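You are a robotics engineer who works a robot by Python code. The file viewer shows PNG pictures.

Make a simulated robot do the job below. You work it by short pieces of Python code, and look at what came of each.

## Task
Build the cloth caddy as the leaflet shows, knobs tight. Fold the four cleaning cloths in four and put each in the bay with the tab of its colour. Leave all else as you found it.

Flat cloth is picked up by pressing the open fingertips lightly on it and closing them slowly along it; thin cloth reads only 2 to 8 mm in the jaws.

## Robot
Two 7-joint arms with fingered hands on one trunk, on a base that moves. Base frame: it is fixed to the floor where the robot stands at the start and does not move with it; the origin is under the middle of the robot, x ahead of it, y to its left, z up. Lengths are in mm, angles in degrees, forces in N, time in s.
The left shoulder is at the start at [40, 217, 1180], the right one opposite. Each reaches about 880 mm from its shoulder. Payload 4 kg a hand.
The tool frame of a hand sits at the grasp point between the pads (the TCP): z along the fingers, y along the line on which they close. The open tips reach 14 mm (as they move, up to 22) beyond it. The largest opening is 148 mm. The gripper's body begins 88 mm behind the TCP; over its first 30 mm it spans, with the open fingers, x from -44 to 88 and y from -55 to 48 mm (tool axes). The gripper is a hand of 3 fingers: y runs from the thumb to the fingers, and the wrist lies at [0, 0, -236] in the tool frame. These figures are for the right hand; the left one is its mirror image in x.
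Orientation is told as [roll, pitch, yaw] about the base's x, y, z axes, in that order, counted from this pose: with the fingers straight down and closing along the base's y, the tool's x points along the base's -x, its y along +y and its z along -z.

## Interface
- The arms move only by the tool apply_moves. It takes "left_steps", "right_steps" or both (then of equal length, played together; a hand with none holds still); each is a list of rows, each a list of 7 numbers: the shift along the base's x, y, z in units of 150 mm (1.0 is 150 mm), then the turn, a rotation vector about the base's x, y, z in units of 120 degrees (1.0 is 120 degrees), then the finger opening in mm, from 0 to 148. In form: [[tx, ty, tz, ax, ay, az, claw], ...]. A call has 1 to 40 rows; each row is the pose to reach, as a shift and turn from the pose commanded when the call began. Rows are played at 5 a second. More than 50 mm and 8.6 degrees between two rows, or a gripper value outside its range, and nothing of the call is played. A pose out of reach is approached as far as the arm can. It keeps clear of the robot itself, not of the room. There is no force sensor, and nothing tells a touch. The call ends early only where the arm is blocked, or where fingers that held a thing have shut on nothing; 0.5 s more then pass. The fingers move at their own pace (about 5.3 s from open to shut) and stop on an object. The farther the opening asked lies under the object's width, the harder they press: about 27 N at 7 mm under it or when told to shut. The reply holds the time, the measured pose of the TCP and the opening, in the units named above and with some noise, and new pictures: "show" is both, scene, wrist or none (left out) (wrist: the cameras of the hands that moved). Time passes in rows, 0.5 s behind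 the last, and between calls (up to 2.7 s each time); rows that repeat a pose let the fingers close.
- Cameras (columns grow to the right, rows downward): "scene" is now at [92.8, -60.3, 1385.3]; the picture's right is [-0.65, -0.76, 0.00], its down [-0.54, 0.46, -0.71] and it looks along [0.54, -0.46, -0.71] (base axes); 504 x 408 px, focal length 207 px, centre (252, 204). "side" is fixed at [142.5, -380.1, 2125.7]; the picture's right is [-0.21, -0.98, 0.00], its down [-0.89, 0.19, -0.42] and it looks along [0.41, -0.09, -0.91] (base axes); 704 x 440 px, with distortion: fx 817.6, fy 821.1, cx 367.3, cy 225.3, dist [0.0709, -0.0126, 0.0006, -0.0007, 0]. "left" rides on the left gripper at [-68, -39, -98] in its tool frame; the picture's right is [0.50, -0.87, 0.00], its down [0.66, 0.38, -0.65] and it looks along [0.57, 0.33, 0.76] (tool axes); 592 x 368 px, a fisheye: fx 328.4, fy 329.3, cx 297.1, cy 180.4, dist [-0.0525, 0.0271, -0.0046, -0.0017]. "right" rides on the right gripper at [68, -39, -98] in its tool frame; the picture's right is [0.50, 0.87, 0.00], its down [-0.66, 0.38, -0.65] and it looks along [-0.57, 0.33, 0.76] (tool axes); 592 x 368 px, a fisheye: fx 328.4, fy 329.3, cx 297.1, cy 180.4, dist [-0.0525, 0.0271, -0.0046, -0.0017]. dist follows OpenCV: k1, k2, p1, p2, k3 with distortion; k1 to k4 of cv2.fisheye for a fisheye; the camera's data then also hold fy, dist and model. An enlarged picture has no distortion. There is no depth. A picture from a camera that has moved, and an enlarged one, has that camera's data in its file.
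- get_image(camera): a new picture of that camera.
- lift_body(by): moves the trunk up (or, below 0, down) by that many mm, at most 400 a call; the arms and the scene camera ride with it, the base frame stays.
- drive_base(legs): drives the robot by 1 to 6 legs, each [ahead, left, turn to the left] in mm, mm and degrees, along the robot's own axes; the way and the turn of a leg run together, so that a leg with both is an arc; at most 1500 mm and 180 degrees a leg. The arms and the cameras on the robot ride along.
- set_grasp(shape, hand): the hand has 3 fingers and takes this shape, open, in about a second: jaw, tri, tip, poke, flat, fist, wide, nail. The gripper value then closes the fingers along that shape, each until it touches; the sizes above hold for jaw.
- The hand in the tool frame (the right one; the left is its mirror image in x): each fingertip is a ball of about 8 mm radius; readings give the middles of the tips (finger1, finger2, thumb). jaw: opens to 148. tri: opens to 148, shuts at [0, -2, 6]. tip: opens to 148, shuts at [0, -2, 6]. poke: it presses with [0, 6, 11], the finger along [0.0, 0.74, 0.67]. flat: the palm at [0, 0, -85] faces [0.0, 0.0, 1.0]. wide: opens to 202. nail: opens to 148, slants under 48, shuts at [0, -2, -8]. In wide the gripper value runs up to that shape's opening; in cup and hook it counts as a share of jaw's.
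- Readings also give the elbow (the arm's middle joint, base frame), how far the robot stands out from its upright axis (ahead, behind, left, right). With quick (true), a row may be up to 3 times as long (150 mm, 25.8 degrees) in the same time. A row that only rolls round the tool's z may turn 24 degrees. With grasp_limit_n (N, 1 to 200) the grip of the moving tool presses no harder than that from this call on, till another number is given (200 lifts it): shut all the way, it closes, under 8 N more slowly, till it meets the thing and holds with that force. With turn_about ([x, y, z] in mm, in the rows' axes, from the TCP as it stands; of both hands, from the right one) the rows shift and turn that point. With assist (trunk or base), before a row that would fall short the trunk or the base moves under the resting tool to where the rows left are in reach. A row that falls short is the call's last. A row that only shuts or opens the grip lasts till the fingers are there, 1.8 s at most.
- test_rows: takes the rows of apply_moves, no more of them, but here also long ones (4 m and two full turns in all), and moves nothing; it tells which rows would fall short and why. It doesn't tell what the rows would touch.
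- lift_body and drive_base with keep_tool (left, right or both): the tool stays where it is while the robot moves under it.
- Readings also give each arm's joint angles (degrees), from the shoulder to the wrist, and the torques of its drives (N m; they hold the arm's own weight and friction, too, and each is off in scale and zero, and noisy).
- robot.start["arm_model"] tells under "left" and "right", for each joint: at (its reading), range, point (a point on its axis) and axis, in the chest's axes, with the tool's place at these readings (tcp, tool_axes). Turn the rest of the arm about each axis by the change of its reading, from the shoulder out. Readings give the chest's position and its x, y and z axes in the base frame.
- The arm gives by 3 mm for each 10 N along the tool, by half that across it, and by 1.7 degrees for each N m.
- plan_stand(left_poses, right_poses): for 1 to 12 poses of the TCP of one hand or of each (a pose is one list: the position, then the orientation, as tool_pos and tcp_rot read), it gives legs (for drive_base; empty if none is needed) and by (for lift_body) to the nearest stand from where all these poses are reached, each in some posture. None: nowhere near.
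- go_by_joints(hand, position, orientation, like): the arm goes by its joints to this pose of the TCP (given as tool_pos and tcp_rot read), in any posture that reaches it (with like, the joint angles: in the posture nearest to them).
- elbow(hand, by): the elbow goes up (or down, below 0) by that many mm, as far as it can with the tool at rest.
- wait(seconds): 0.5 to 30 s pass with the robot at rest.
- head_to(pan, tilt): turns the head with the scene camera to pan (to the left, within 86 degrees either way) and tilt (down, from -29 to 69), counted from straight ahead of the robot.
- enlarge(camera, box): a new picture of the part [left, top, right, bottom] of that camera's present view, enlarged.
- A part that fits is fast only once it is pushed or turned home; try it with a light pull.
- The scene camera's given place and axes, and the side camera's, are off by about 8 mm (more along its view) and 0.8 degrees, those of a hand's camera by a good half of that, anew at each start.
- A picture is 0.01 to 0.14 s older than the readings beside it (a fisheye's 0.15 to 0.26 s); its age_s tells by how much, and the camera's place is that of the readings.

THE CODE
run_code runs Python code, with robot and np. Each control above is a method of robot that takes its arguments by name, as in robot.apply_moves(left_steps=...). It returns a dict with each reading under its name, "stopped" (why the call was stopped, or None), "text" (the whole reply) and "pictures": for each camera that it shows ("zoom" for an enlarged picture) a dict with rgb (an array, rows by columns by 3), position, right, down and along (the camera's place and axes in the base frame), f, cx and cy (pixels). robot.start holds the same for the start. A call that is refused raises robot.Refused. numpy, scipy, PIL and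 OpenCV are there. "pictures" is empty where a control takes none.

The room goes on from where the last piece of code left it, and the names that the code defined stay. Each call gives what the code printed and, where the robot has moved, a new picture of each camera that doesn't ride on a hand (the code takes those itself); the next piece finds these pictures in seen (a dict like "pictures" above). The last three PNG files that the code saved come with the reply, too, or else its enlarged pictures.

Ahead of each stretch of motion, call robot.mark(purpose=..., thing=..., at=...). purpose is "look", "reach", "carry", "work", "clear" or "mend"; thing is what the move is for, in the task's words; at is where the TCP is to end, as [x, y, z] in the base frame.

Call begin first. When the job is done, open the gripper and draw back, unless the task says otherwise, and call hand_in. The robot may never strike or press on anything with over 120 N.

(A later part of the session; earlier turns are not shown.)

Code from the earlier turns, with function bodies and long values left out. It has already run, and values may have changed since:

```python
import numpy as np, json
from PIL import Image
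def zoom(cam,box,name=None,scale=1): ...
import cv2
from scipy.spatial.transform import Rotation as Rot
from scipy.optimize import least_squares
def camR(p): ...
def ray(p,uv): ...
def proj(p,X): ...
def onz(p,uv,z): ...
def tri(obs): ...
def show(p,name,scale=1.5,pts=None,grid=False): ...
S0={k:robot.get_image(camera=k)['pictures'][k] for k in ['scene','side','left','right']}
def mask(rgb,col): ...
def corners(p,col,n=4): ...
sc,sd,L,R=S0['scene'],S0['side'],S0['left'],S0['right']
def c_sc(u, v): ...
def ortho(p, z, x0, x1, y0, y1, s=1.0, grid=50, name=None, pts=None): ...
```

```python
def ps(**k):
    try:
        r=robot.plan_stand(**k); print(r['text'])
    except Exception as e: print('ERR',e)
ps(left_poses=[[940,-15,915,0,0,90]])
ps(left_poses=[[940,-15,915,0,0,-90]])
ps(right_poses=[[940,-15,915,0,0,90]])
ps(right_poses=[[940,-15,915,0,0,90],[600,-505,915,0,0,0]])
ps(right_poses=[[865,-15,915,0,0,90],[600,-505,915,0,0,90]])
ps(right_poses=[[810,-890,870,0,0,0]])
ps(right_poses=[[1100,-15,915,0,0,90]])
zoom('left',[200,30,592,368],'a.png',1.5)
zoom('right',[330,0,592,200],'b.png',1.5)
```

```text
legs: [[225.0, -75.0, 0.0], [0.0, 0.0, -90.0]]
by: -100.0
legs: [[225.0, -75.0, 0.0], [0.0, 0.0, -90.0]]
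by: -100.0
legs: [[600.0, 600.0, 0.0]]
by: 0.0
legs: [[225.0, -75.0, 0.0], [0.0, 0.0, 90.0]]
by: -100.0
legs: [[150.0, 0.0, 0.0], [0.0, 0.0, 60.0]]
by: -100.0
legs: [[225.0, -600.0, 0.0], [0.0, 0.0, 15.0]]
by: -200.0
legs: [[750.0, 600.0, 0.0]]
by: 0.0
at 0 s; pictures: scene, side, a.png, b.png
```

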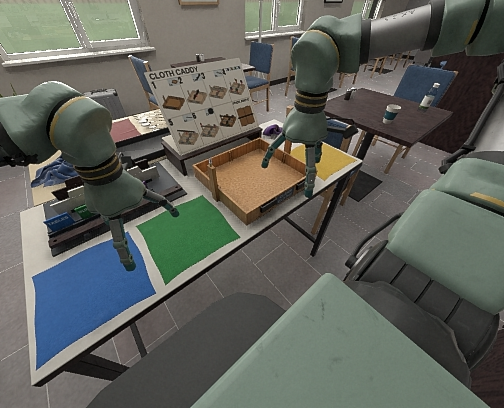

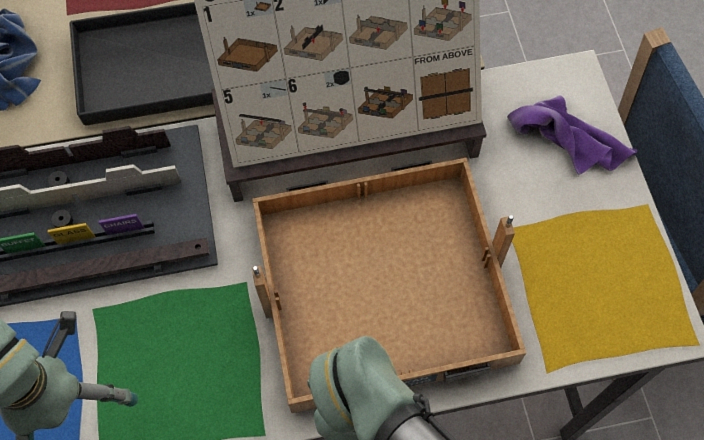

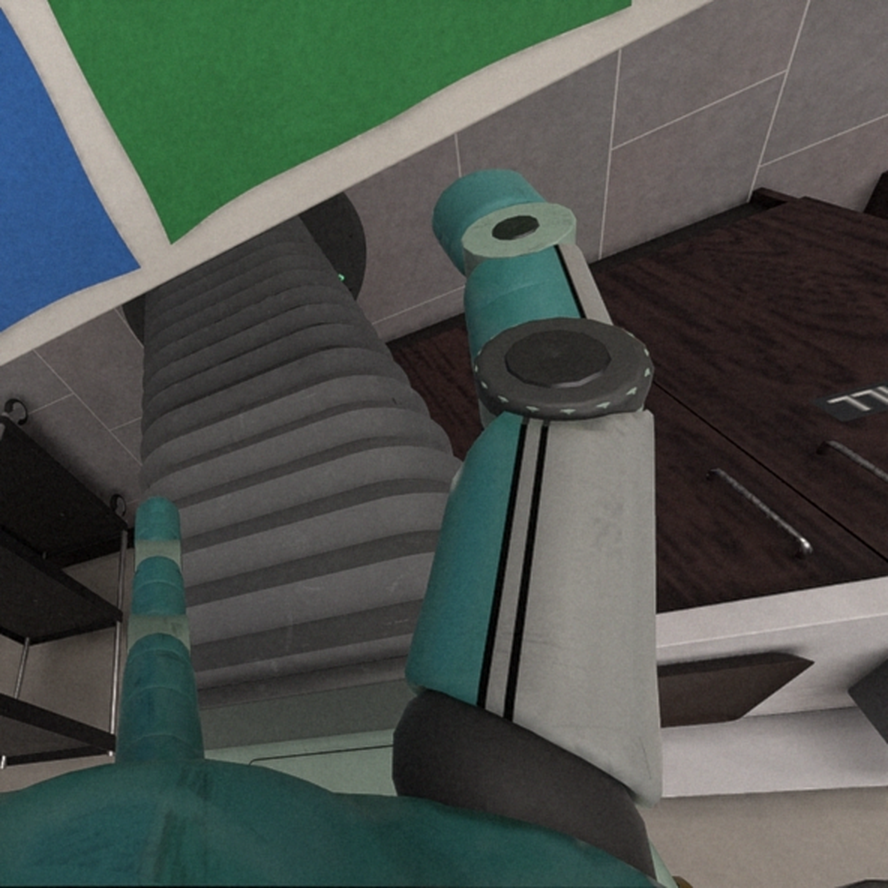

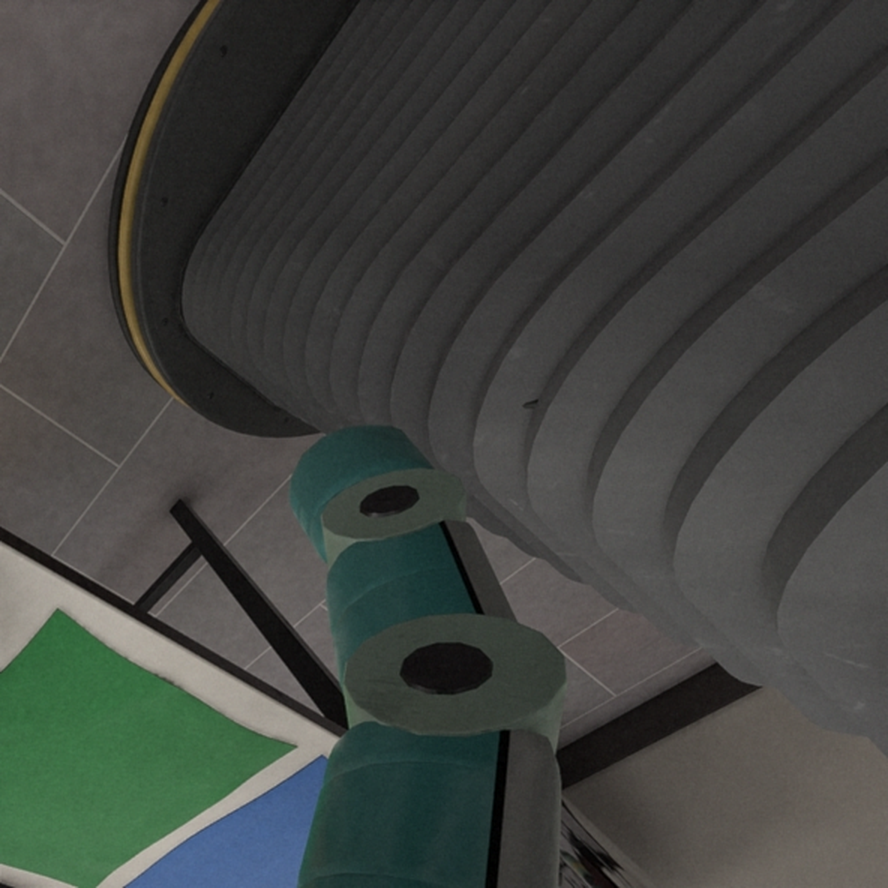

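```python
AM=robot.start['arm_model']
def fk_chest(h,q):
    m=AM[h]; Rm=np.eye(3); t=np.zeros(3); pts=[]
    for i in range(7):
        a=np.array(m['axis'][i]); a=a/np.linalg.norm(a); p=np.array(m['point'][i])
        pts.append(Rm@p+t)
        Ri=Rot.from_rotvec(a*np.radians(q[i]-m['at'][i])).as_matrix()
        t=Rm@(p-Ri@p)+t; Rm=Rm@Ri
    return Rm@np.array(m['tcp'])+t, Rm@np.array(m['tool_axes']).T, np.array(pts)
R0=np.diag([-1.,1,-1])
def rpy2R(r): return Rot.from_euler('xyz',r,degrees=True).as_matrix()@R0
def R2rpy(R): return Rot.from_matrix(R@R0.T).as_euler('xyz',degrees=True)
def ik(h,pos,Rt,base=(0,0,0),cz=1179,q0=None,n=1,margin=3):
    Rb=Rot.from_euler('z',base[2],degrees=True).as_matrix(); c=Rb@np.array([4.4,-2.2,0])+np.array([base[0],base[1],cz])
    p=Rb.T@(np.array(pos,float)-c); Rr=Rb.T@Rt
    rg=np.array(AM[h]['range']); lo,hi=rg[:,0]+margin,rg[:,1]-margin
    outs=[]
    for k in range(n):
        qs=np.clip(np.array(q0 if q0 is not None else AM[h]['at'],float),lo+.1,hi-.1) if k==0 else np.random.uniform(lo,hi)
        def f(q):
            t,Rm,_=fk_chest(h,q); return np.r_[t-p,200*Rot.from_matrix(Rm@Rr.T).as_rotvec(),0.002*(q-qs)]
        s=least_squares(f,qs,bounds=(lo,hi),max_nfev=60); e=np.linalg.norm(s.fun[:6])
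        outs.append((e,s.x,Rb@fk_chest(h,s.x)[2][3]+c))
    return outs if n>1 else outs[0]
# column silhouettes
for p,uvs in [(L,[(287,200),(287,150),(440,120),(480,200)]),(R,[(530,85),(560,130),(590,175)])]:
    for uv in uvs:
        o,d=ray(p,uv); n=np.array([-d[1],d[0]]); n/=np.linalg.norm(n); print(uv,'normal',np.round(n,2).tolist(),'offset',round(float(n@o[:2])))
for z in [900,950,1000,1050]: print(z,[onz(sc,uv,z) for uv in [(150,352),(200,318),(243,293),(270,297)]])
for h in ['left','right']:
    print(h,fk_chest(h,AM[h]['at'])[2])
    for qq in ([0,0,0,2,0,0,0],): print(fk_chest(h,qq))
```

```text
(287, 200) normal [-0.54, -0.84] offset -211
(287, 150) normal [-0.54, -0.84] offset -215
(440, 120) normal [0.24, -0.97] offset 201
(480, 200) normal [0.21, -0.98] offset 188
(530, 85) normal [-0.99, -0.15] offset -198
(560, 130) normal [-1.0, -0.1] offset -222
(590, 175) normal [-1.0, -0.07] offset -233
900 [array([280.9,  37.8, 900. ]), array([270.7, -66.5, 900. ]), array([ 252.3, -169.5,  900. ]), array([ 205.1, -210.9,  900. ])]
950 [array([261.5,  27.7, 950. ]), array([252.4, -65.9, 950. ]), array([ 235.8, -158.3,  950. ]), array([ 193.5, -195.4,  950. ])]
1000 [array([ 242.2,   17.6, 1000. ]), array([ 234. ,  -65.2, 1000. ]), array([ 219.4, -147. , 1000. ]), array([ 182. , -179.9, 1000. ])]
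1050 [array([ 222.8,    7.5, 1050. ]), array([ 215.7,  -64.6, 1050. ]), array([ 203. , -135.8, 1050. ]), array([ 170.4, -164.4, 1050. ])]
left [[ 35.6 148.7   0.7]
 [ 35.6 218.8   0.5]
 [140.  233.3  30.7]
 [387.8 237.5 100.2]
 [424.7 151.3 104.7]
 [441.7 -36.6  96.8]
 [442.2 -36.9  41.8]]
(array([  56.7,  217.1, -878.7]), array([[ 0.,  1.,  0.],
       [ 1.,  0., -0.],
       [-0.,  0., -1.]]), array([[  35.6,  148.7,    0.7],
       [  35.5,  218.8,    0.6],
       [  36. ,  218.6, -109.1],
       [  67. ,  218.1, -364.6],
       [  40.4,  217.9, -454.6],
       [  47.7,  217.6, -643.3],
       [  49.8,  217.4, -698.3]]))
right [[  35.6 -144.2    1.2]
 [  35.6 -214.3    1.4]
 [  38.5 -303.6   64.9]
 [  75.2 -510.4  213.7]
 [ 166.2 -489.8  204.1]
 [ 325.5 -402.9  151.4]
 [ 325.7 -403.1   96.4]]
(array([  57. , -216. , -877.9]), array([[ 0.,  1.,  0.],
       [ 1.,  0., -0.],
       [-0.,  0., -1.]]), array([[  35.6, -144.2,    1.2],
       [  35.6, -214.3,    1.4],
       [  36. , -214.5, -108.2],
       [  67. , -215. , -363.7],
       [  40.5, -215.1, -453.7],
       [  47.7, -215.5, -642.5],
       [  49.9, -215.6, -697.5]]))
at 0 s; pictures: none, as the robot has not moved
```

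```python
import time
print('floor pts from scene')
for n,uv in [('right front leg foot',(314,254)),('left leg',(147,355)),('cabinet foot',(430,190)),('chair leg',(312,233)),('mat',(362,200))]: print(n,onz(sc,uv,0))
print('right cam leg foot',onz(R,(419,75),0))
for n,uv in [('cab',(470,150)),('cab2',(590,75)),('trolley wheel',(196,200)),('trolley wheel2',(270,270))]: print(n,onz(L,uv,0))
# overlay of a trial trunk outline
def rr(a,b,z,n=40,e=4,x0=0):
    t=np.linspace(0,2*np.pi,n); return np.c_[x0+a*np.sign(np.cos(t))*abs(np.cos(t))**(2/e),b*np.sign(np.sin(t))*abs(np.sin(t))**(2/e),np.full(n,z)]
P=np.vstack([rr(230,160,1000),rr(230,160,860)])
show(L,'a.png',2,P); show(R,'b.png',2,P); show(sc,'c.png',2,P)
```

```text
floor pts from scene
right front leg foot [ 426.1 -968.     0. ]
left leg [627.1 237.5   0. ]
cabinet foot [  122.7 -2464.7     0. ]
chair leg [  560.6 -1116.1     0. ]
mat [  495.2 -1801.5     0. ]
right cam leg foot [421.  214.5   0. ]
cab [-570.3 -393.     0. ]
cab2 [ -456.5 -1204.1     0. ]
trolley wheel [-186.7  910.     0. ]
trolley wheel2 [-877.7  917.8    0. ]
at 0 s; pictures: a.png, b.png, c.png
```

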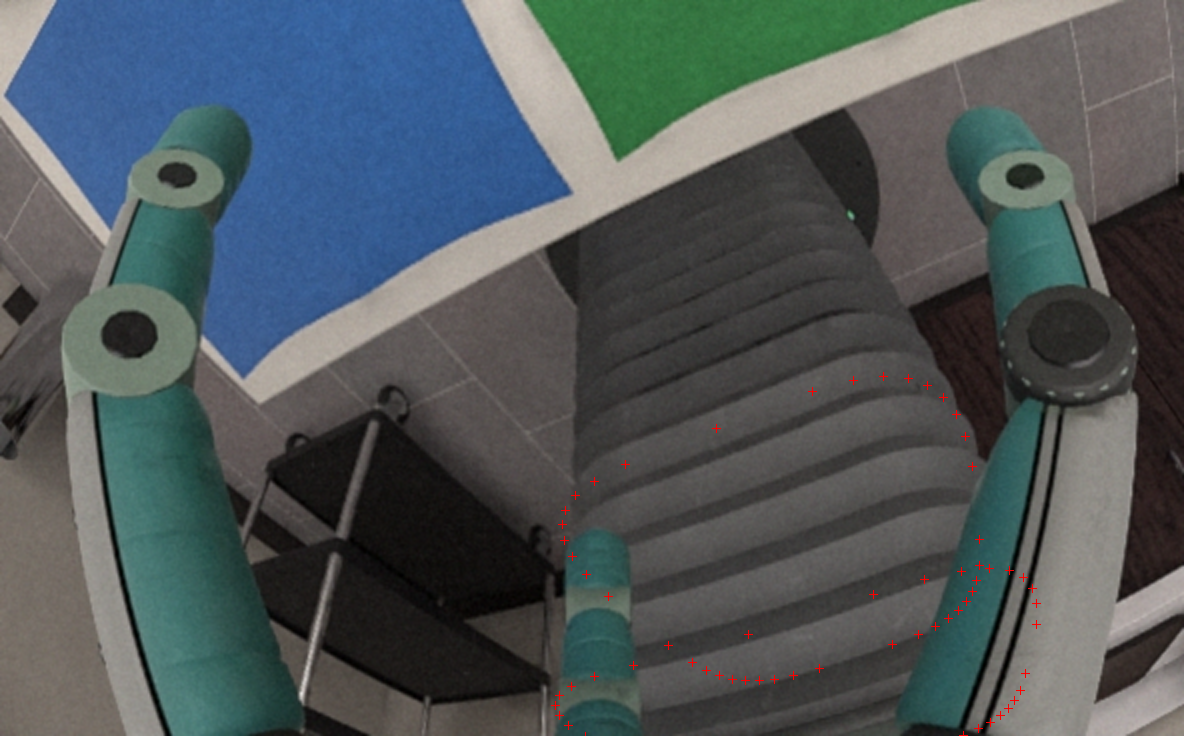

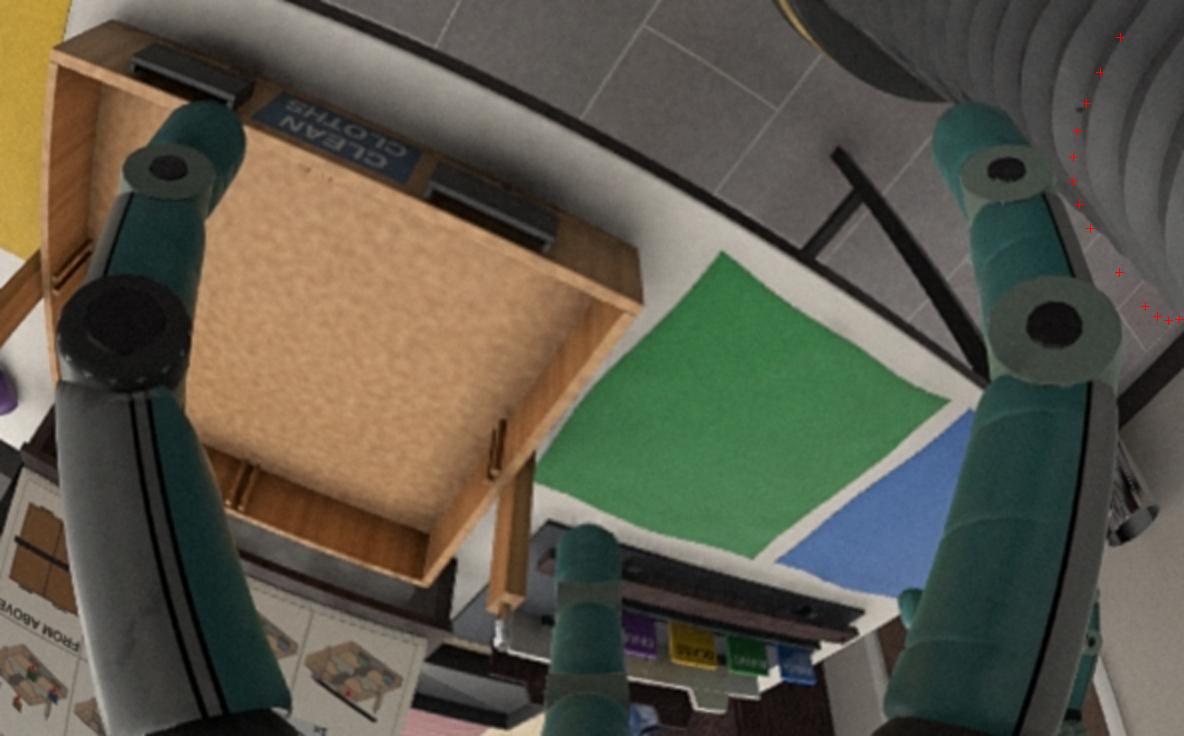

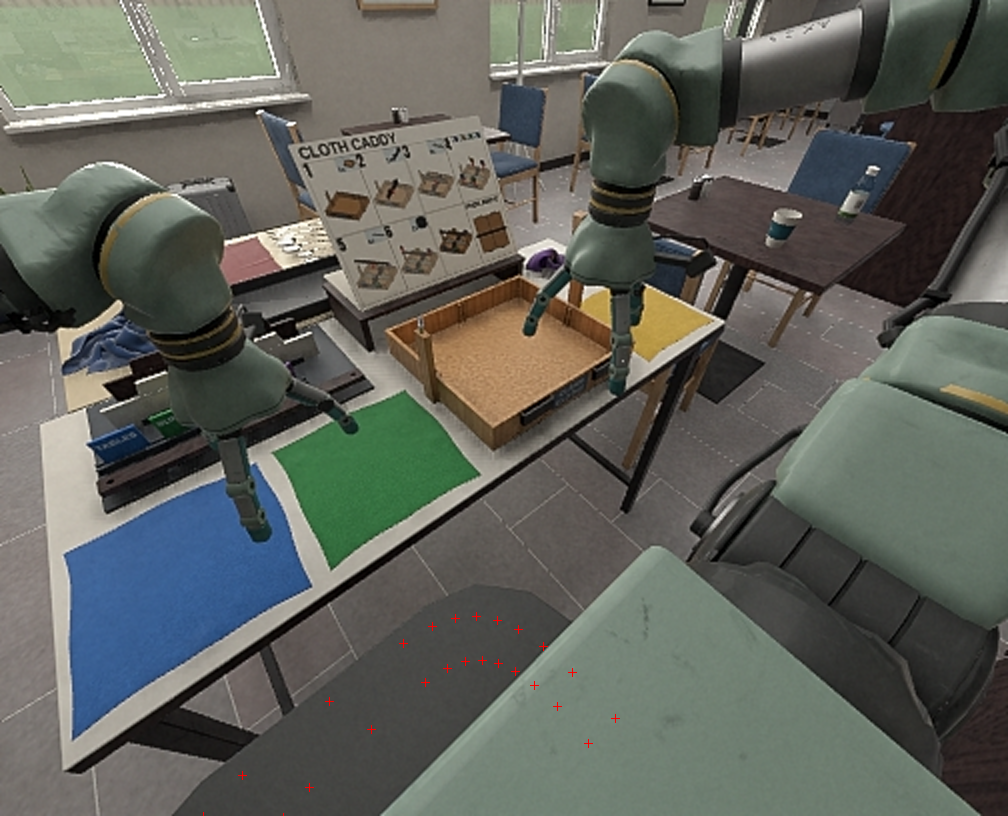

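```python
def allrays(p):
    H,W=p['rgb'].shape[:2]; v,u=np.mgrid[0:H,0:W]; return rays(p,np.c_[u.ravel(),v.ravel()]).reshape(H,W,3)
def rays(p,uv):
    uv=np.atleast_2d(np.array(uv,float)); fx=p['f']; fy=p.get('fy',fx); m=p.get('model')
    xd=(uv[:,0]-p['cx'])/fx; yd=(uv[:,1]-p['cy'])/fy
    if m=='fisheye':
        td=np.hypot(xd,yd); k=p['dist']; t=td.copy()
        for _ in range(6): t-=(t*(1+k[0]*t**2+k[1]*t**4+k[2]*t**6+k[3]*t**8)-td)/(1+3*k[0]*t**2+5*k[1]*t**4+7*k[2]*t**6+9*k[3]*t**8)
        s=np.sin(t)/np.maximum(td,1e-9); d=np.c_[s*xd,s*yd,np.cos(t)]
    elif m=='radial':
        k1,k2,p1,p2,k3=p['dist']; x,y=xd.copy(),yd.copy()
        for _ in range(8):
            r2=x*x+y*y; q=1+k1*r2+k2*r2**2+k3*r2**3
            x,y=(xd-2*p1*x*y-p2*(r2+2*x*x))/q,(yd-p1*(r2+2*y*y)-2*p2*x*y)/q
        d=np.c_[x,y,np.ones_like(x)]
    else: d=np.c_[xd,yd,np.ones_like(xd)]
    d=d@camR(p).T; return d/np.linalg.norm(d,axis=1)[:,None]
t0=time.time()
for cam,box in [('side',[200,200,376,310]),('scene',[200,150,326,252]),('right',[100,50,248,142])]:
    z=zoom(cam,box); print(cam,z['rgb'].shape,{a:b for a,b in z.items() if a!='rgb'},time.time()-t0)
    # check the pixel convention
    p=S0[cam]; H,W=z['rgb'].shape[:2]
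    print(proj(p,p['position']+1000*rays(z,[(0,0),(W,0),(W/2,H/2),(W,H)])).round(2).tolist())
```

```text
side (442, 704, 3) {'position': array([ 142.5, -380.1, 2125.7]), 'right': array([-0.2, -1. ,  0. ]), 'down': array([-0.9,  0.2, -0.4]), 'along': array([ 0.4, -0.1, -0.9]), 'f': 3281.2, 'cx': 669.1, 'cy': 102.1, 'age_s': 0.045} 0.6353359222412109
[[200.01, 199.69], [376.0, 199.75], [288.21, 255.09], [376.0, 310.44]]
scene (408, 504, 3) {'position': array([  92.8,  -60.3, 1385.3]), 'right': array([-0.6, -0.8,  0. ]), 'down': array([-0.5,  0.5, -0.7]), 'along': array([ 0.5, -0.5, -0.7]), 'f': 826.9, 'cx': 208.0, 'cy': 216.0, 'age_s': 0.035} 1.0770559310913086
[[200.01, 150.01], [325.99, 150.01], [263.0, 201.0], [325.99, 251.99]]
right (592, 592, 3) {'position': array([ 266.6, -447.2, 1187.6]), 'right': array([-0.5,  0.9,  0. ]), 'down': array([0.7, 0.4, 0.7]), 'along': array([ 0.6,  0.3, -0.8]), 'f': 982.2, 'cx': 740.5, 'cy': 598.2, 'age_s': 0.253} 1.8761184215545654
[[104.94, 24.74], [253.38, 3.79], [162.68, 88.76], [247.88, 178.34]]
at 0 s; pictures: 030_zoom.png, 031_zoom.png, 032_zoom.png
```

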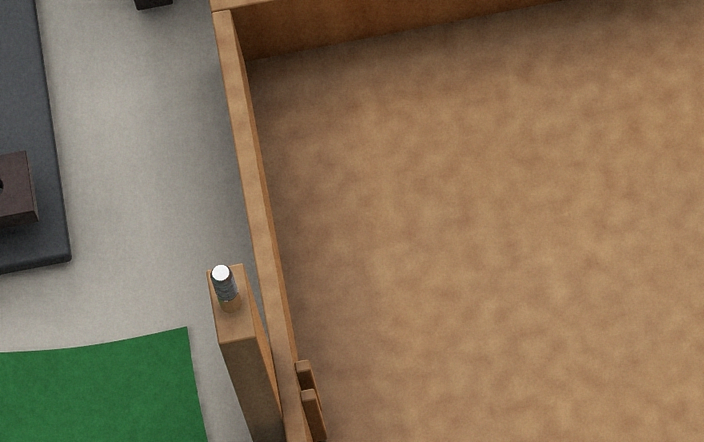

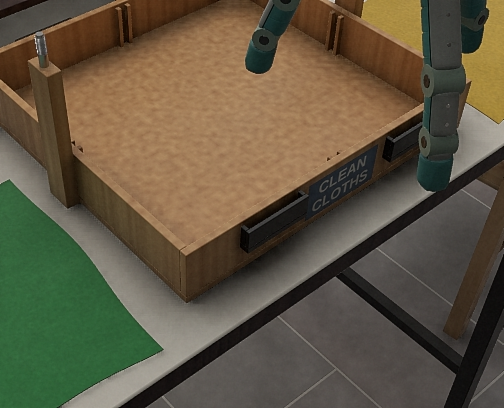

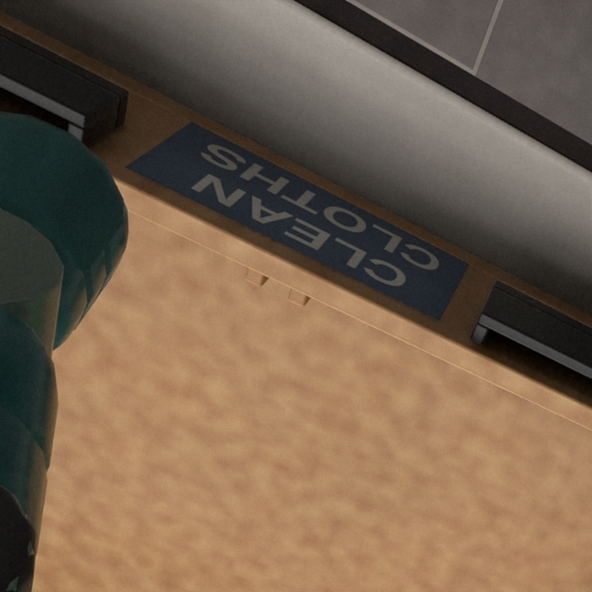

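```python
import pickle,os
def fixp(p):
    p=dict(p); p['cx']=p['cx']-.5; p['cy']=p['cy']-.5; return p
def pic(cam):
    p=fixp(robot.get_image(camera=cam)['pictures'][cam]); p['cam']=cam; return p
SH={}
def shot(cam,name,k=4,box=None,nt=None):
    p=pic(cam); H,W=p['rgb'].shape[:2]
    q=dict(p); q['f']=p['f']*k; q['fy']=p.get('fy',p['f'])*k; q['cx']=(p['cx']+.5)*k-.5; q['cy']=(p['cy']+.5)*k-.5
    big=cv2.resize(np.ascontiguousarray(p['rgb']),None,fx=k,fy=k,interpolation=cv2.INTER_CUBIC)
    box=box or [0,0,W,H]
    if p.get('model')=='fisheye': tw=th=W/k*0.8
    else: tw,th=W/k-3,H/k-3
    nx=int(np.ceil((box[2]-box[0])/tw)); ny=int(np.ceil((box[3]-box[1])/th))
    xs=np.linspace(box[0],box[2],nx+1); ys=np.linspace(box[1],box[3],ny+1)
    for i in range(nx):
        for j in range(ny):
            b=[max(0,int(xs[i])-1),max(0,int(ys[j])-1),min(W,int(xs[i+1])+2),min(H,int(ys[j+1])+2)]
            try: z=fixp(zoom(cam,b))
            except Exception as e: print('zoom',b,e); continue
            for a in ('position','right','down','along'):
                if np.abs(np.array(z[a])-np.array(p[a])).max()<(1 if a=='position' else .01): z[a]=p[a]
            u0,u1,v0,v1=int(xs[i]*k),int(xs[i+1]*k),int(ys[j]*k),int(ys[j+1]*k)
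            v,u=np.mgrid[v0:v1,v0*0+u0:u1]; d=rays(q,np.c_[u.ravel(),v.ravel()])@camR(z)
            uu=(z['f']*d[:,0]/d[:,2]+z['cx']).reshape(u.shape).astype(np.float32); vv=(z['f']*d[:,1]/d[:,2]+z['cy']).reshape(u.shape).astype(np.float32)
            t=cv2.remap(np.ascontiguousarray(z['rgb']),uu,vv,cv2.INTER_CUBIC,borderMode=cv2.BORDER_REPLICATE)
            ok=(uu>-1)&(vv>-1)&(uu<z['rgb'].shape[1])&(vv<z['rgb'].shape[0])&(d[:,2].reshape(u.shape)>0)
            big[v0:v1,u0:u1][ok]=t[ok]
    q['rgb']=big; q['k']=k; q['name']=name; SH[name]=q; return q
t0=time.time()
shot('side','side0',5); shot('scene','scene0',5,[0,50,380,400]); shot('right','R0',3); shot('left','L0',3)
print(time.time()-t0)
Image.fromarray(SH['R0']['rgb']).resize((1184,736),Image.LANCZOS).save('a.png')
```

```text
50.20985388755798
at 0 s; pictures: a.png
```

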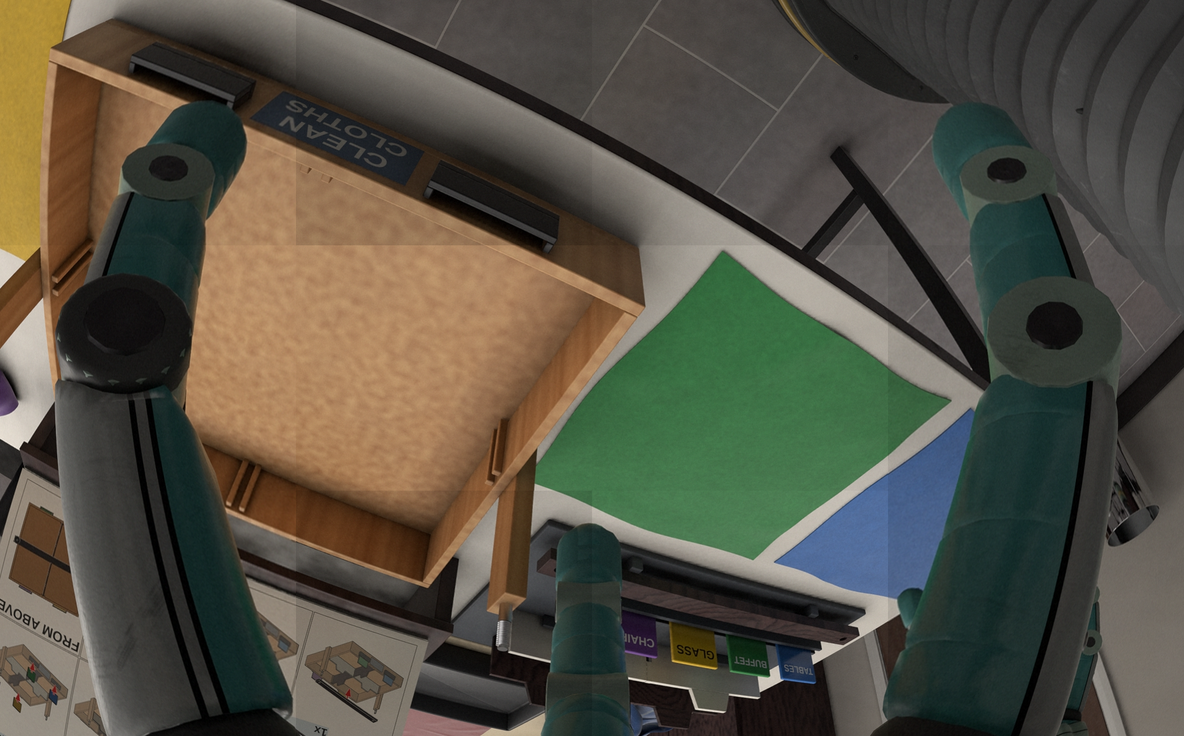

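```python
Image.new('RGB',(8,8)).save('t.png')
poses=[('dark',(940,-15,905),-90),('dark in',(600,-505,910),0),('dark in',(600,-505,910),180),('white',(865,-15,905),-90),('white in',(600,-505,910),-90),('tabB',(787,135,915),-90),('tabP',(787,-95,915),-90),
('hB',(425,-420,925),-90),('hG',(425,-595,925),-90),('hY',(775,-420,925),-90),('hP',(775,-595,925),-90),('bar',(725,-30,885),-90),('bar on',(600,-505,1020),-90),('knob',(895,0,875),-90),('k1',(600,-315,1030),-90),('k2',(600,-697,1030),-90)]
for base,cz in [((190,-120,-90),1179),((150,-180,-60),1179),((170,-150,-75),1179),((150,-180,-60),1250)]:
    print(base,cz); q=None
    for n,p,yaw in poses:
        e,q1,el=ik('left',p,rpy2R([0,0,yaw]),base,cz)
        print('  ',n,round(e,1),q1.round(0),el.round(0))
```

```text
(190, -120, -90) 1179
   dark 79.9 [ -63.   34.   88.   94. -159.  115. -169.] [ 638.   92. 1048.]
   dark in 0.0 [  96.   76. -104.  116. -123.   99.   10.] [ 754. -275. 1184.]
   dark in 0.0 [ 117.   73. -129.  116. -116.   89. -166.] [ 750. -281. 1219.]
   white 0.0 [  71.  144. -106.   95.  -96.   73. -165.] [ 645.  106. 1263.]
   white in 0.0 [ 101.   76. -110.  116. -121.   97.  -79.] [ 754. -276. 1191.]
   tabB 3.5 [  36.  138. -144.   96. -161.  -36.  -36.] [ 665.   13. 1374.]
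   tabP 0.0 [  60.  144. -101.  119.  -98.   63. -138.] [ 646.   85. 1311.]
   hB 14.4 [ 125.   45. -142.  141. -107.   65.  -24.] [ 652. -395. 1317.]
   hG 0.0 [  98.   46. -106.  107. -115.   94.  -58.] [ 648. -434. 1213.]
   hY 0.0 [  99.   98. -101.  103. -126.  107. -118.] [ 772. -141. 1170.]
   hP 0.0 [ 104.   68. -116.   67. -109.   95. -121.] [ 734. -322. 1205.]
   bar 0.0 [  41.  144. -120.  127.  -88.   24. -131.] [ 643.   37. 1379.]
   bar on 0.0 [ 117.   75. -107.  115. -119.  117.  -90.] [ 752. -273. 1226.]
   knob 3.1 [  71.  139. -112.   86.  -90.   67. -169.] [ 668.   87. 1251.]
   k1 14.2 [  62.  107.  -46.  141. -107.  116.  -91.] [ 762.  -91. 1239.]
   k2 0.0 [ 110.   46. -112.   65. -109.  108. -109.] [ 649. -422. 1262.]
(150, -180, -60) 1179
   dark 20.0 [  13.  103.  -46.   69.  -90.   74. -169.] [ 674.   68. 1241.]
   dark in 0.0 [  91.   42.  -98.   99. -121.  100.   -4.] [ 697. -245. 1181.]
   dark in 10.5 [ 117.   31. -140.  102.  -90.   61. -169.] [ 656. -278. 1305.]
   white 0.0 [  77.  106.  -90.   85. -114.   94. -169.] [ 635.  133. 1195.]
   white in 0.0 [  98.   41. -109.   99. -113.   90.  -90.] [ 693. -250. 1212.]
   tabB 17.0 [  51.  127.  -93.   98.  -90.   62. -169.] [ 548.  183. 1300.]
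   tabP 0.0 [  98.  106. -101.  108. -127.  106. -151.] [ 631.  137. 1163.]
   hB 0.0 [  98.   33. -104.  133. -120.   94.  -49.] [ 669. -296. 1217.]
   hG 0.0 [  97.   16. -104.   92. -112.   93.  -73.] [ 597. -382. 1215.]
   hY 0.0 [ 102.   57. -113.   84. -110.   93. -123.] [ 720. -151. 1213.]
   hP 0.0 [  91.   20. -105.   22. -108.  103. -151.] [ 617. -365. 1176.]
   bar 0.0 [  88.  120. -101.  120. -124.   94. -147.] [ 568.  194. 1179.]
   bar on 0.0 [ 110.   41. -107.   98. -107.  103.  -98.] [ 686. -240. 1272.]
   knob 5.0 [  34.  104.  -69.   76.  -90.   72. -169.] [ 659.   96. 1233.]
   k1 0.0 [ 118.   70. -105.  131. -112.  113.  -97.] [ 715.  -61. 1245.]
   k2 0.0 [ 100.    0. -107.   19. -109.  116. -140.] [ 515. -433. 1235.]
(170, -150, -75) 1179
   dark 14.3 [  58.  117.  -93.   76.  -90.   73. -169.] [ 686.   71. 1251.]
   dark in 0.0 [  91.   59.  -99.  109. -122.  100.    4.] [ 733. -262. 1181.]
   dark in 0.0 [ 118.   51. -138.  109. -100.   72. -167.] [ 710. -283. 1276.]
   white 0.0 [  73.  126.  -96.   93. -105.   83. -165.] [ 642.  128. 1231.]
   white in 0.0 [ 100.   58. -111.  109. -116.   92.  -82.] [ 730. -266. 1208.]
   tabB 19.3 [  58.  144. -109.  102.  -89.   57. -169.] [ 557.  164. 1316.]
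   tabP 0.0 [  77.  127.  -92.  116. -115.   89. -143.] [ 640.  132. 1222.]
   hB 0.0 [  97.   44. -104.  140. -122.   96.  -39.] [ 689. -342. 1209.]
   hG 0.0 [  97.   30. -105.  100. -113.   94.  -64.] [ 627. -410. 1215.]
   hY 0.0 [ 104.   78. -111.   96. -118.   99. -118.] [ 756. -143. 1195.]
   hP 0.0 [  96.   47. -109.   54. -107.   97. -129.] [ 698. -329. 1198.]
   bar 0.0 [  72.  138. -103.  126. -114.   73. -139.] [ 582.  171. 1251.]
   bar on 0.0 [ 114.   57. -109.  107. -111.  106.  -91.] [ 725. -255. 1260.]
   knob 0.9 [  64.  121. -101.   83.  -90.   70. -169.] [ 668.   97. 1243.]
   k1 0.0 [ 114.   86.  -94.  139. -118.  127.  -95.] [ 753.  -90. 1201.]
   k2 0.0 [ 105.   26. -109.   50. -107.  109. -118.] [ 606. -418. 1259.]
(150, -180, -60) 1250
   dark 16.7 [   7.   95.  -43.   64.  -90.   69. -169.] [ 684.   59. 1265.]
   dark in 0.0 [  82.   41.  -98.   96. -125.   93.   -2.] [ 693. -249. 1208.]
   dark in 2.5 [ 108.   29. -142.   97.  -90.   54. -169.] [ 657. -302. 1331.]
   white 0.0 [  90.  103. -111.   82. -111.   82. -165.] [ 643.  123. 1239.]
   white in 0.0 [  89.   40. -109.   96. -117.   84.  -88.] [ 691. -258. 1238.]
   tabB 9.3 [  59.  121. -105.   93.  -90.   56. -169.] [ 570.  183. 1326.]
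   tabP 0.0 [ 101.  105. -117.  106. -124.   90. -144.] [ 637.  129. 1223.]
   hB 0.0 [  90.   32. -110.  131. -130.   89.  -46.] [ 666. -304. 1241.]
   hG 0.0 [  90.   15. -107.   90. -116.   87.  -70.] [ 593. -387. 1241.]
   hY 0.0 [  92.   56. -112.   81. -110.   84. -120.] [ 720. -161. 1249.]
   hP 2.0 [  82.   15.  -96.   11. -113.   97. -154.] [ 593. -382. 1200.]
   bar 0.0 [  92.  117. -117.  116. -126.   81. -140.] [ 581.  183. 1230.]
   bar on 0.0 [ 102.   41. -108.   99. -111.   94.  -93.] [ 692. -246. 1305.]
   knob 2.6 [  54.   97.  -92.   70.  -90.   66. -169.] [ 670.   85. 1256.]
   k1 0.0 [ 109.   70. -109.  133. -118.  102.  -90.] [ 720.  -64. 1289.]
   k2 0.0 [  94.    4. -105.   28. -108.  105. -130.] [ 538. -425. 1272.]
at 0 s; pictures: t.png
```

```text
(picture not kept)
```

```python
poses=[('dark',(940,-15,905),90),('dark up',(940,-15,1000),90),('dark in',(600,-505,910),0),('white',(865,-15,905),90),('white in',(600,-505,910),90),('tabB',(787,135,915),90),('tabP',(787,-95,915),90),
('hB',(425,-420,925),90),('hG',(425,-595,925),90),('hY',(775,-420,925),90),('hP',(775,-595,925),90),('bar',(725,-30,885),90),('bar on',(600,-505,1020),90),('knob',(895,0,875),90),('k1',(600,-315,1030),0),('k2',(600,-697,1030),0)]
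for base,cz in [((160,-170,-75),1179),((190,-150,-90),1179)]:
    print(base,cz); q=None
    for n,p,yaw in poses:
        e,q1,el=ik('left',p,rpy2R([0,0,yaw]),base,cz,q0=[95,70,-100,100,-115,100,30])
        print('  ',n,round(e,1),q1.round(0),el.round(0))
for uv in [(1010*3/2/1.0,0)]: pass
L0=SH['L0']
for uv in [(455,153),(530,118),(588,92)]: print(onz(fixp(L),uv,0))
Image.fromarray(L0['rgb'][:, 1150:]).save('a.png')
```

```text
(160, -170, -75) 1179
   dark 0.0 [  87.  116.  -98.   64. -113.   97.   -7.] [ 675.   64. 1182.]
   dark up 0.0 [  72.  117.  -77.   64. -117.  111.  -13.] [ 672.   63. 1228.]
   dark in 0.0 [  96.   62. -105.  112. -120.   96.    5.] [ 729. -262. 1193.]
   white 0.0 [  85.  128.  -97.   89. -116.   95.    7.] [ 625.  119. 1190.]
   white in 0.0 [  86.   63.  -92.  112. -126.  104.   91.] [ 730. -259. 1166.]
   tabB 0.0 [  66.  144. -108.   90.  -87.   69.   -7.] [ 543.  159. 1284.]
   tabP 0.0 [  87.  129.  -95.  113. -122.   99.   28.] [ 619.  125. 1187.]
   hB 7.6 [ 112.   43. -123.  141. -114.   79.  146.] [ 671. -355. 1273.]
   hG 0.0 [  86.   34.  -88.  105. -129.  111.  109.] [ 637. -413. 1158.]
   hY 0.0 [  95.   81. -100.   96. -122.  103.   58.] [ 746. -143. 1182.]
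   hP 0.0 [  92.   51.  -99.   58. -117.  102.   49.] [ 702. -326. 1184.]
   bar 0.0 [  80.  141. -103.  122. -117.   83.   32.] [ 553.  168. 1218.]
   bar on 0.0 [ 103.   62.  -93.  110. -121.  118.   84.] [ 728. -259. 1223.]
   knob 0.0 [  89.  124. -103.   77. -113.   91.    1.] [ 643.  102. 1175.]
   k1 0.0 [ 108.   90.  -87.  140. -120.  131.  -10.] [ 740.  -85. 1190.]
   k2 0.0 [ 105.   31. -106.   58. -111.  110.  -26.] [ 620. -418. 1256.]
(190, -150, -90) 1179
   dark 0.0 [  86.  137. -100.   70. -111.   94.   -6.] [ 675.   59. 1191.]
   dark up 0.0 [  76.  139.  -87.   70. -111.  106.  -12.] [ 670.   57. 1243.]
   dark in 0.0 [  96.   80. -104.  122. -124.  100.   11.] [ 762. -280. 1181.]
   white 0.0 [  64.  144. -111.   92.  -84.   64.    9.] [ 644.   66. 1292.]
   white in 0.0 [  90.   81.  -98.  122. -125.  101.  100.] [ 762. -279. 1176.]
   tabB 0.0 [  45.  144. -144.   90.  -20.   41.  -44.] [ 636.   31. 1361.]
   tabP 0.0 [  47.  144. -107.  117.  -82.   45.   36.] [ 645.   21. 1361.]
   hB 33.7 [ 126.   45. -144.  141. -102.   64.  153.] [ 651. -424. 1321.]
   hG 0.0 [  84.   49.  -86.  114. -130.  111.  119.] [ 664. -450. 1156.]
   hY 0.0 [  95.  102.  -98.  107. -126.  107.   61.] [ 770. -141. 1170.]
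   hP 0.0 [  94.   74.  -99.   76. -120.  103.   59.] [ 750. -318. 1183.]
   bar 0.0 [  18.  132. -128.  124. -113.  -15.   96.] [ 695. -104. 1388.]
   bar on 0.0 [ 105.   80.  -92.  121. -124.  124.   89.] [ 760. -282. 1203.]
   knob 0.0 [  79.  143. -110.   82.  -99.   77.    3.] [ 651.   81. 1219.]
   k1 25.5 [ 42. 125. -42. 141. -91.  90.  -3.] [ 719.  -78. 1335.]
   k2 0.0 [ 109.   52. -107.   75. -115.  112.  -15.] [ 675. -428. 1252.]
[-552.9 -316.1    0. ]
[-547.7 -761.     0. ]
[ -559.7 -1191.2     0. ]
at 0 s; pictures: a.png
```

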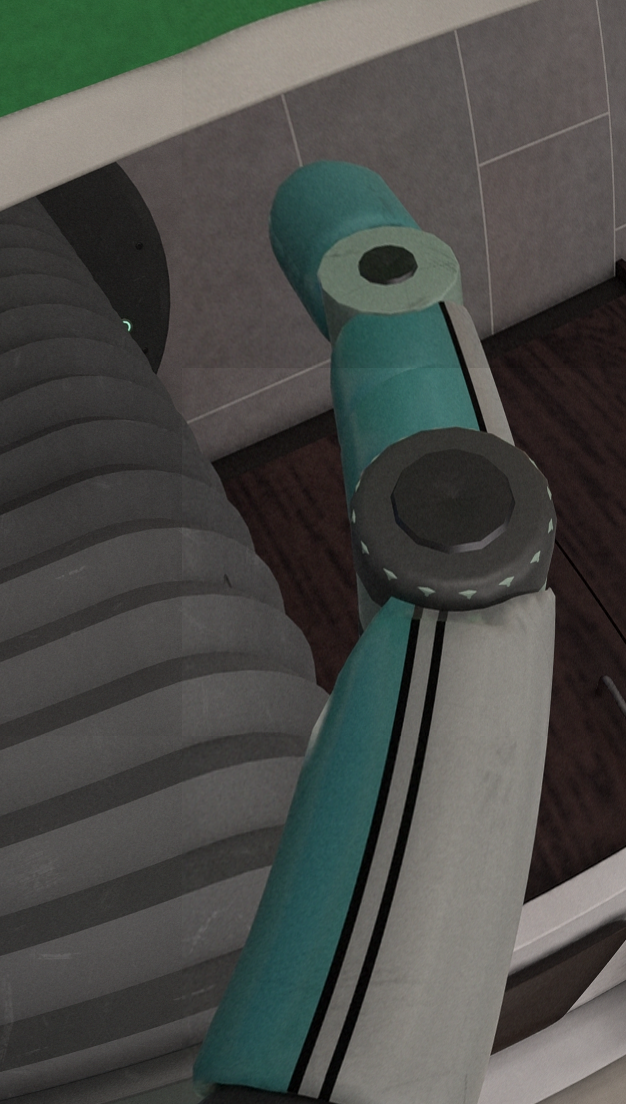

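```python
ST=dict(robot.start); CMD={}
def upd(r):
    for k,v in r.items():
        if k not in ('pictures','text'): ST[k]=v
    return r
def meas(h): return np.array(ST[h+'_tool_pos'],float),rpy2R(ST[h+'_tcp_rot'])
def sync(h=None):
    for hh in ([h] if h else ['left','right']):
        p,Rm=meas(hh); CMD[hh]=[p,Rm,CMD[hh][2] if hh in CMD else 148.]
sync()
def stat(h='left'):
    print(h,'t',ST['clock'],'pos',ST[h+'_tool_pos'],'rot',ST[h+'_tcp_rot'],'w',ST[h+'_grip_width'],'q',ST[h+'_joint angles'],'stopped',ST['stopped'])
robot.mark(purpose='reach',thing='dark divider (stand beside the table)',at=[940,-15,960])
r=upd(robot.drive_base(legs=[[100,-60,-37.5]])); print(r['text'])
```

```text
clock: 2.3
left_tool_pos: [411.3, -387.7, 1036.5]
left_tcp_rot: [-0.1, 0.0, -36.6]
left_grip_width: 148.0
left_shape: jaw
left_fingertips: [[-70.9, 40.6, 5.8], [70.9, 41.5, 5.7], [-0.3, -82.2, 5.3]]
left_joint angles: [105.9, 7.7, -93.8, 93.5, -108.0, 105.7, -38.5]
left_joint torques: [16.23, 0.79, 5.85, -1.89, -0.01, -0.09, -0.01]
left_elbow: [529.0, -132.0, 1278.0]
right_tool_pos: [99.3, -612.2, 1091.6]
right_tcp_rot: [0.0, 0.1, -36.6]
right_grip_width: 148.0
right_shape: jaw
right_fingertips: [[71.0, 40.2, 5.6], [-71.1, 41.0, 6.2], [0.1, -82.0, 6.4]]
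right_joint angles: [-2.7, 125.4, 4.8, 120.9, -83.9, 87.7, 93.0]
right_joint torques: [8.95, 11.52, 6.39, -3.16, -0.28, -0.03, 0.2]
right_elbow: [-168.0, -546.0, 1392.0]
trunk travel left (down, up): [-351.0, 155.0]
robot x, y, heading: [73.9, -89.0, -36.8]
stands out: [540.0, 280.0, 290.0, 590.0]
chest position: [76.1, -89.9, 1179.2]
chest axes: [[0.8025, -0.5966, -0.003], [0.5966, 0.8025, 0.0007], [0.002, -0.0023, 1.0]]
head pan, tilt: [-40.5, 44.9]
at 2 s; pictures: scene, side
```

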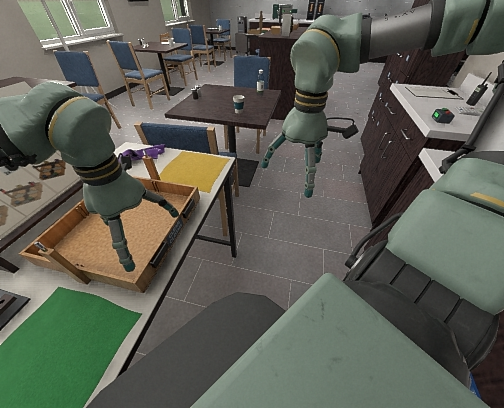

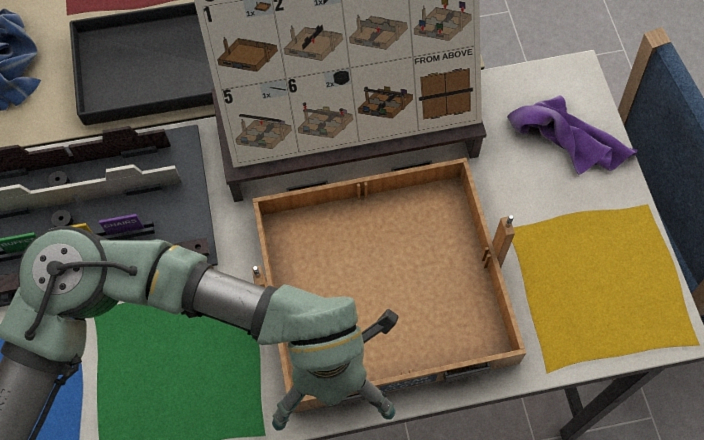

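```python
def shot2(cam,name,k=3,box=None):
    q=shot(cam,name,k,box)
    q['st']={a:b for a,b in ST.items() if a!='arm_model'}; return q
for n in ['scene0','R0','L0','side0']: SH[n]['st']={a:b for a,b in robot.start.items() if a not in ('arm_model','pictures','text')}
shot2('left','L1',3); shot2('scene','scene1',5,[0,100,260,408])
def leg_to(x,y,th):
    bx,by,bh=ST['robot x, y, heading']; d=Rot.from_euler('z',-bh,degrees=True).apply([x-bx,y-by,0]); w=np.radians(th-bh)
    if abs(w)<1e-4: return [float(d[0]),float(d[1]),0.]
    v=Rot.from_euler('z',-w/2).apply(d)/(np.sin(w/2)/(w/2)); return [float(v[0]),float(v[1]),float(th-bh)]
lg=leg_to(160,-150,-75); print(lg)
r=upd(robot.drive_base(legs=[lg])); sync(); print(ST['robot x, y, heading'],r['stopped']); stat('left'); stat('right')
Image.fromarray(SH['L1']['rgb']).resize((1184,736),Image.LANCZOS).save('a.png')
```

```text
[100.63627796970324, 37.79311265904006, -38.2]
[159.5, -148.2, -74.3] None
left t 4.6 pos [240.6, -592.2, 1036.7] rot [0.0, 0.0, -74.5] w 148.0 q [106.0, 7.6, -93.8, 93.4, -107.9, 105.8, -38.6] stopped None
right t 4.6 pos [-143.5, -577.9, 1090.9] rot [0.1, 0.1, -74.5] w 148.0 q [-2.7, 125.3, 4.7, 120.9, -83.9, 87.7, 92.9] stopped None
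at 5 s; pictures: scene, side, a.png
```

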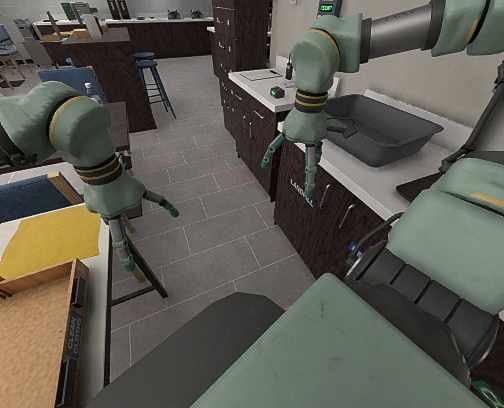

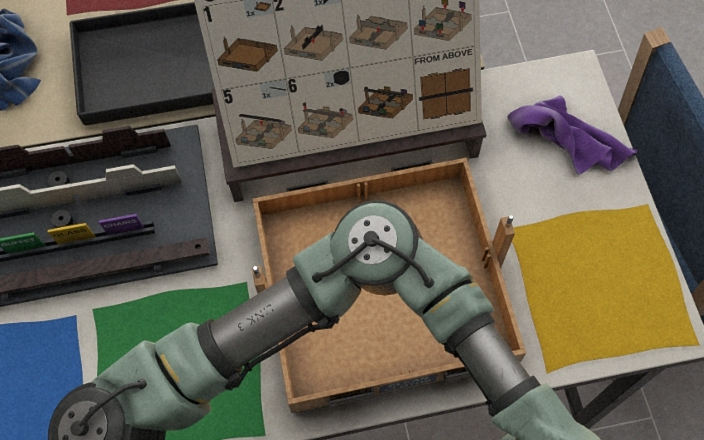

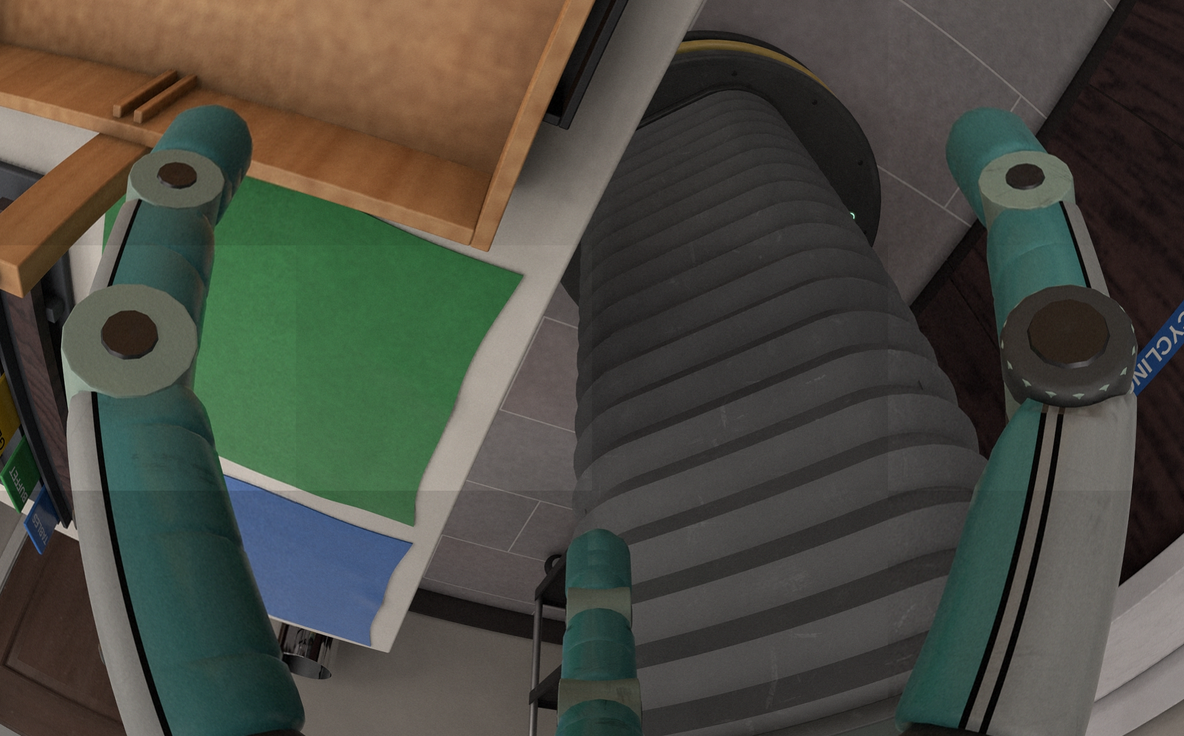

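```python
robot.mark(purpose='look',thing='caddy parts and tray',at=ST['left_tool_pos'])
r=upd(robot.head_to(pan=58,tilt=40)); print(r['pictures']['scene']['position'])
shot2('left','L2',3)
shot2('side','side1',5,[0,110,250,400])
Image.fromarray(SH['L2']['rgb']).resize((888,552),Image.LANCZOS).save('a.png')
```

```text
[ 254.1 -198.5 1393.3]
at 7 s; pictures: scene, side, a.png
```

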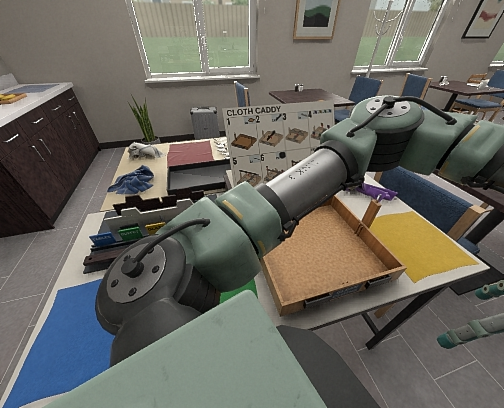

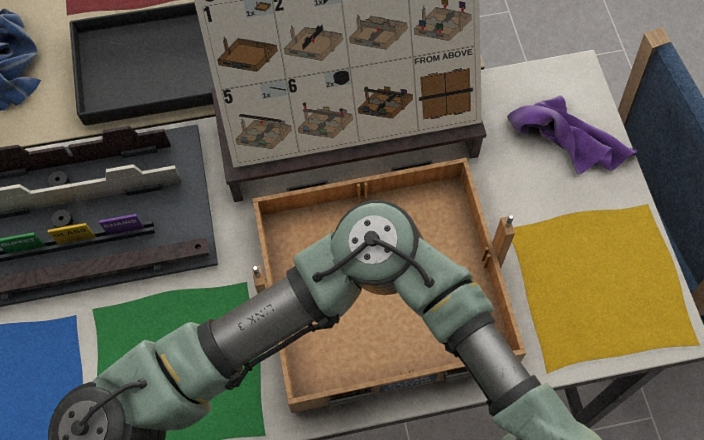

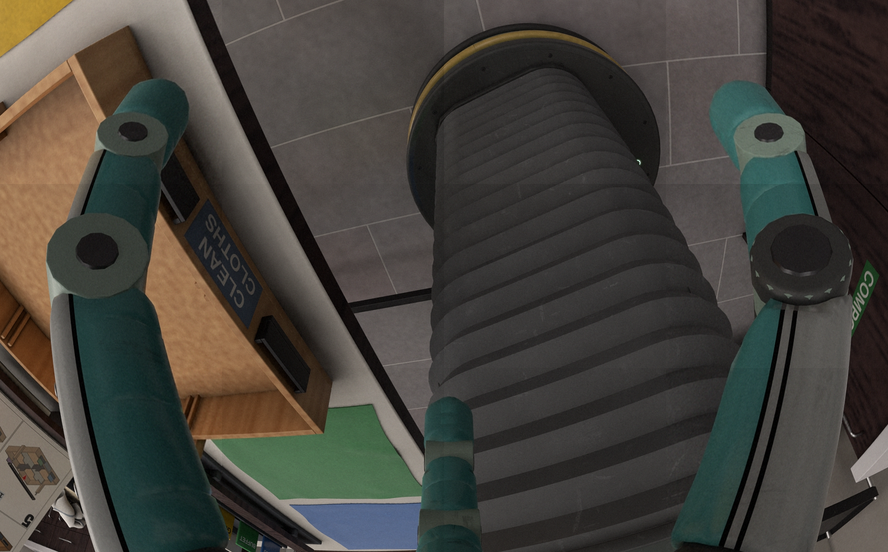

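```python
shot2('scene','scene2',5,[60,90,504,340])
s0=fixp(sc); s2=fixp(seen['scene']); sdd=fixp(sd)
print('leaf TL',tri([(s0,(147,72)),(s2,(222,107))]))
print('leaf TR',tri([(s0,(239,57.5)),(s2,(332,101))]))
print('leaf BL',tri([(s0,(181,154.5)),(sdd,(233,167))]))
print('leaf BR',tri([(s0,(259,125)),(sdd,(481,121))]))
print('stand FL',tri([(s0,(181,164)),(sdd,(226,182))]))
def crop(p,X,size,out=700,pts=None,lines=None):
    # square crop of shot p around 3D point X (size in mm at that point); returns image and a mapper to shot pixels
    u,v=proj(p,X)[0]; d=np.linalg.norm(np.array(X)-p['position']); 
    o,dd=ray(p,(u,v)); o,d2=ray(p,(u+1,v)); mmpp=np.linalg.norm(d2-dd)*d
    s=out/(size/mmpp); M=np.array([[1/s,0,u-out/2/s],[0,1/s,v-out/2/s]])
    im=cv2.warpAffine(np.ascontiguousarray(p['rgb']),M,(out,out),flags=cv2.INTER_CUBIC|cv2.WARP_INVERSE_MAP)
    return im,M
Image.fromarray(SH['scene2']['rgb'][900:1450,350:1150]).resize((1200,825),Image.LANCZOS).save('a.png')
```

```text
leaf TL (array([ 882.7, -297.9, 1219.9]), [4.6, 4.6])
leaf TR (array([ 845.6, -635.9, 1222.2]), [3.7, 3.7])
leaf BL (array([ 820. , -308.1,  944.2]), [5.2, 5.2])
leaf BR (array([ 821.8, -727.9,  940. ]), [2.5, 2.5])
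stand FL (array([ 811.5, -292.5,  911.4]), [7.6, 7.6])
at 7 s; pictures: a.png
```

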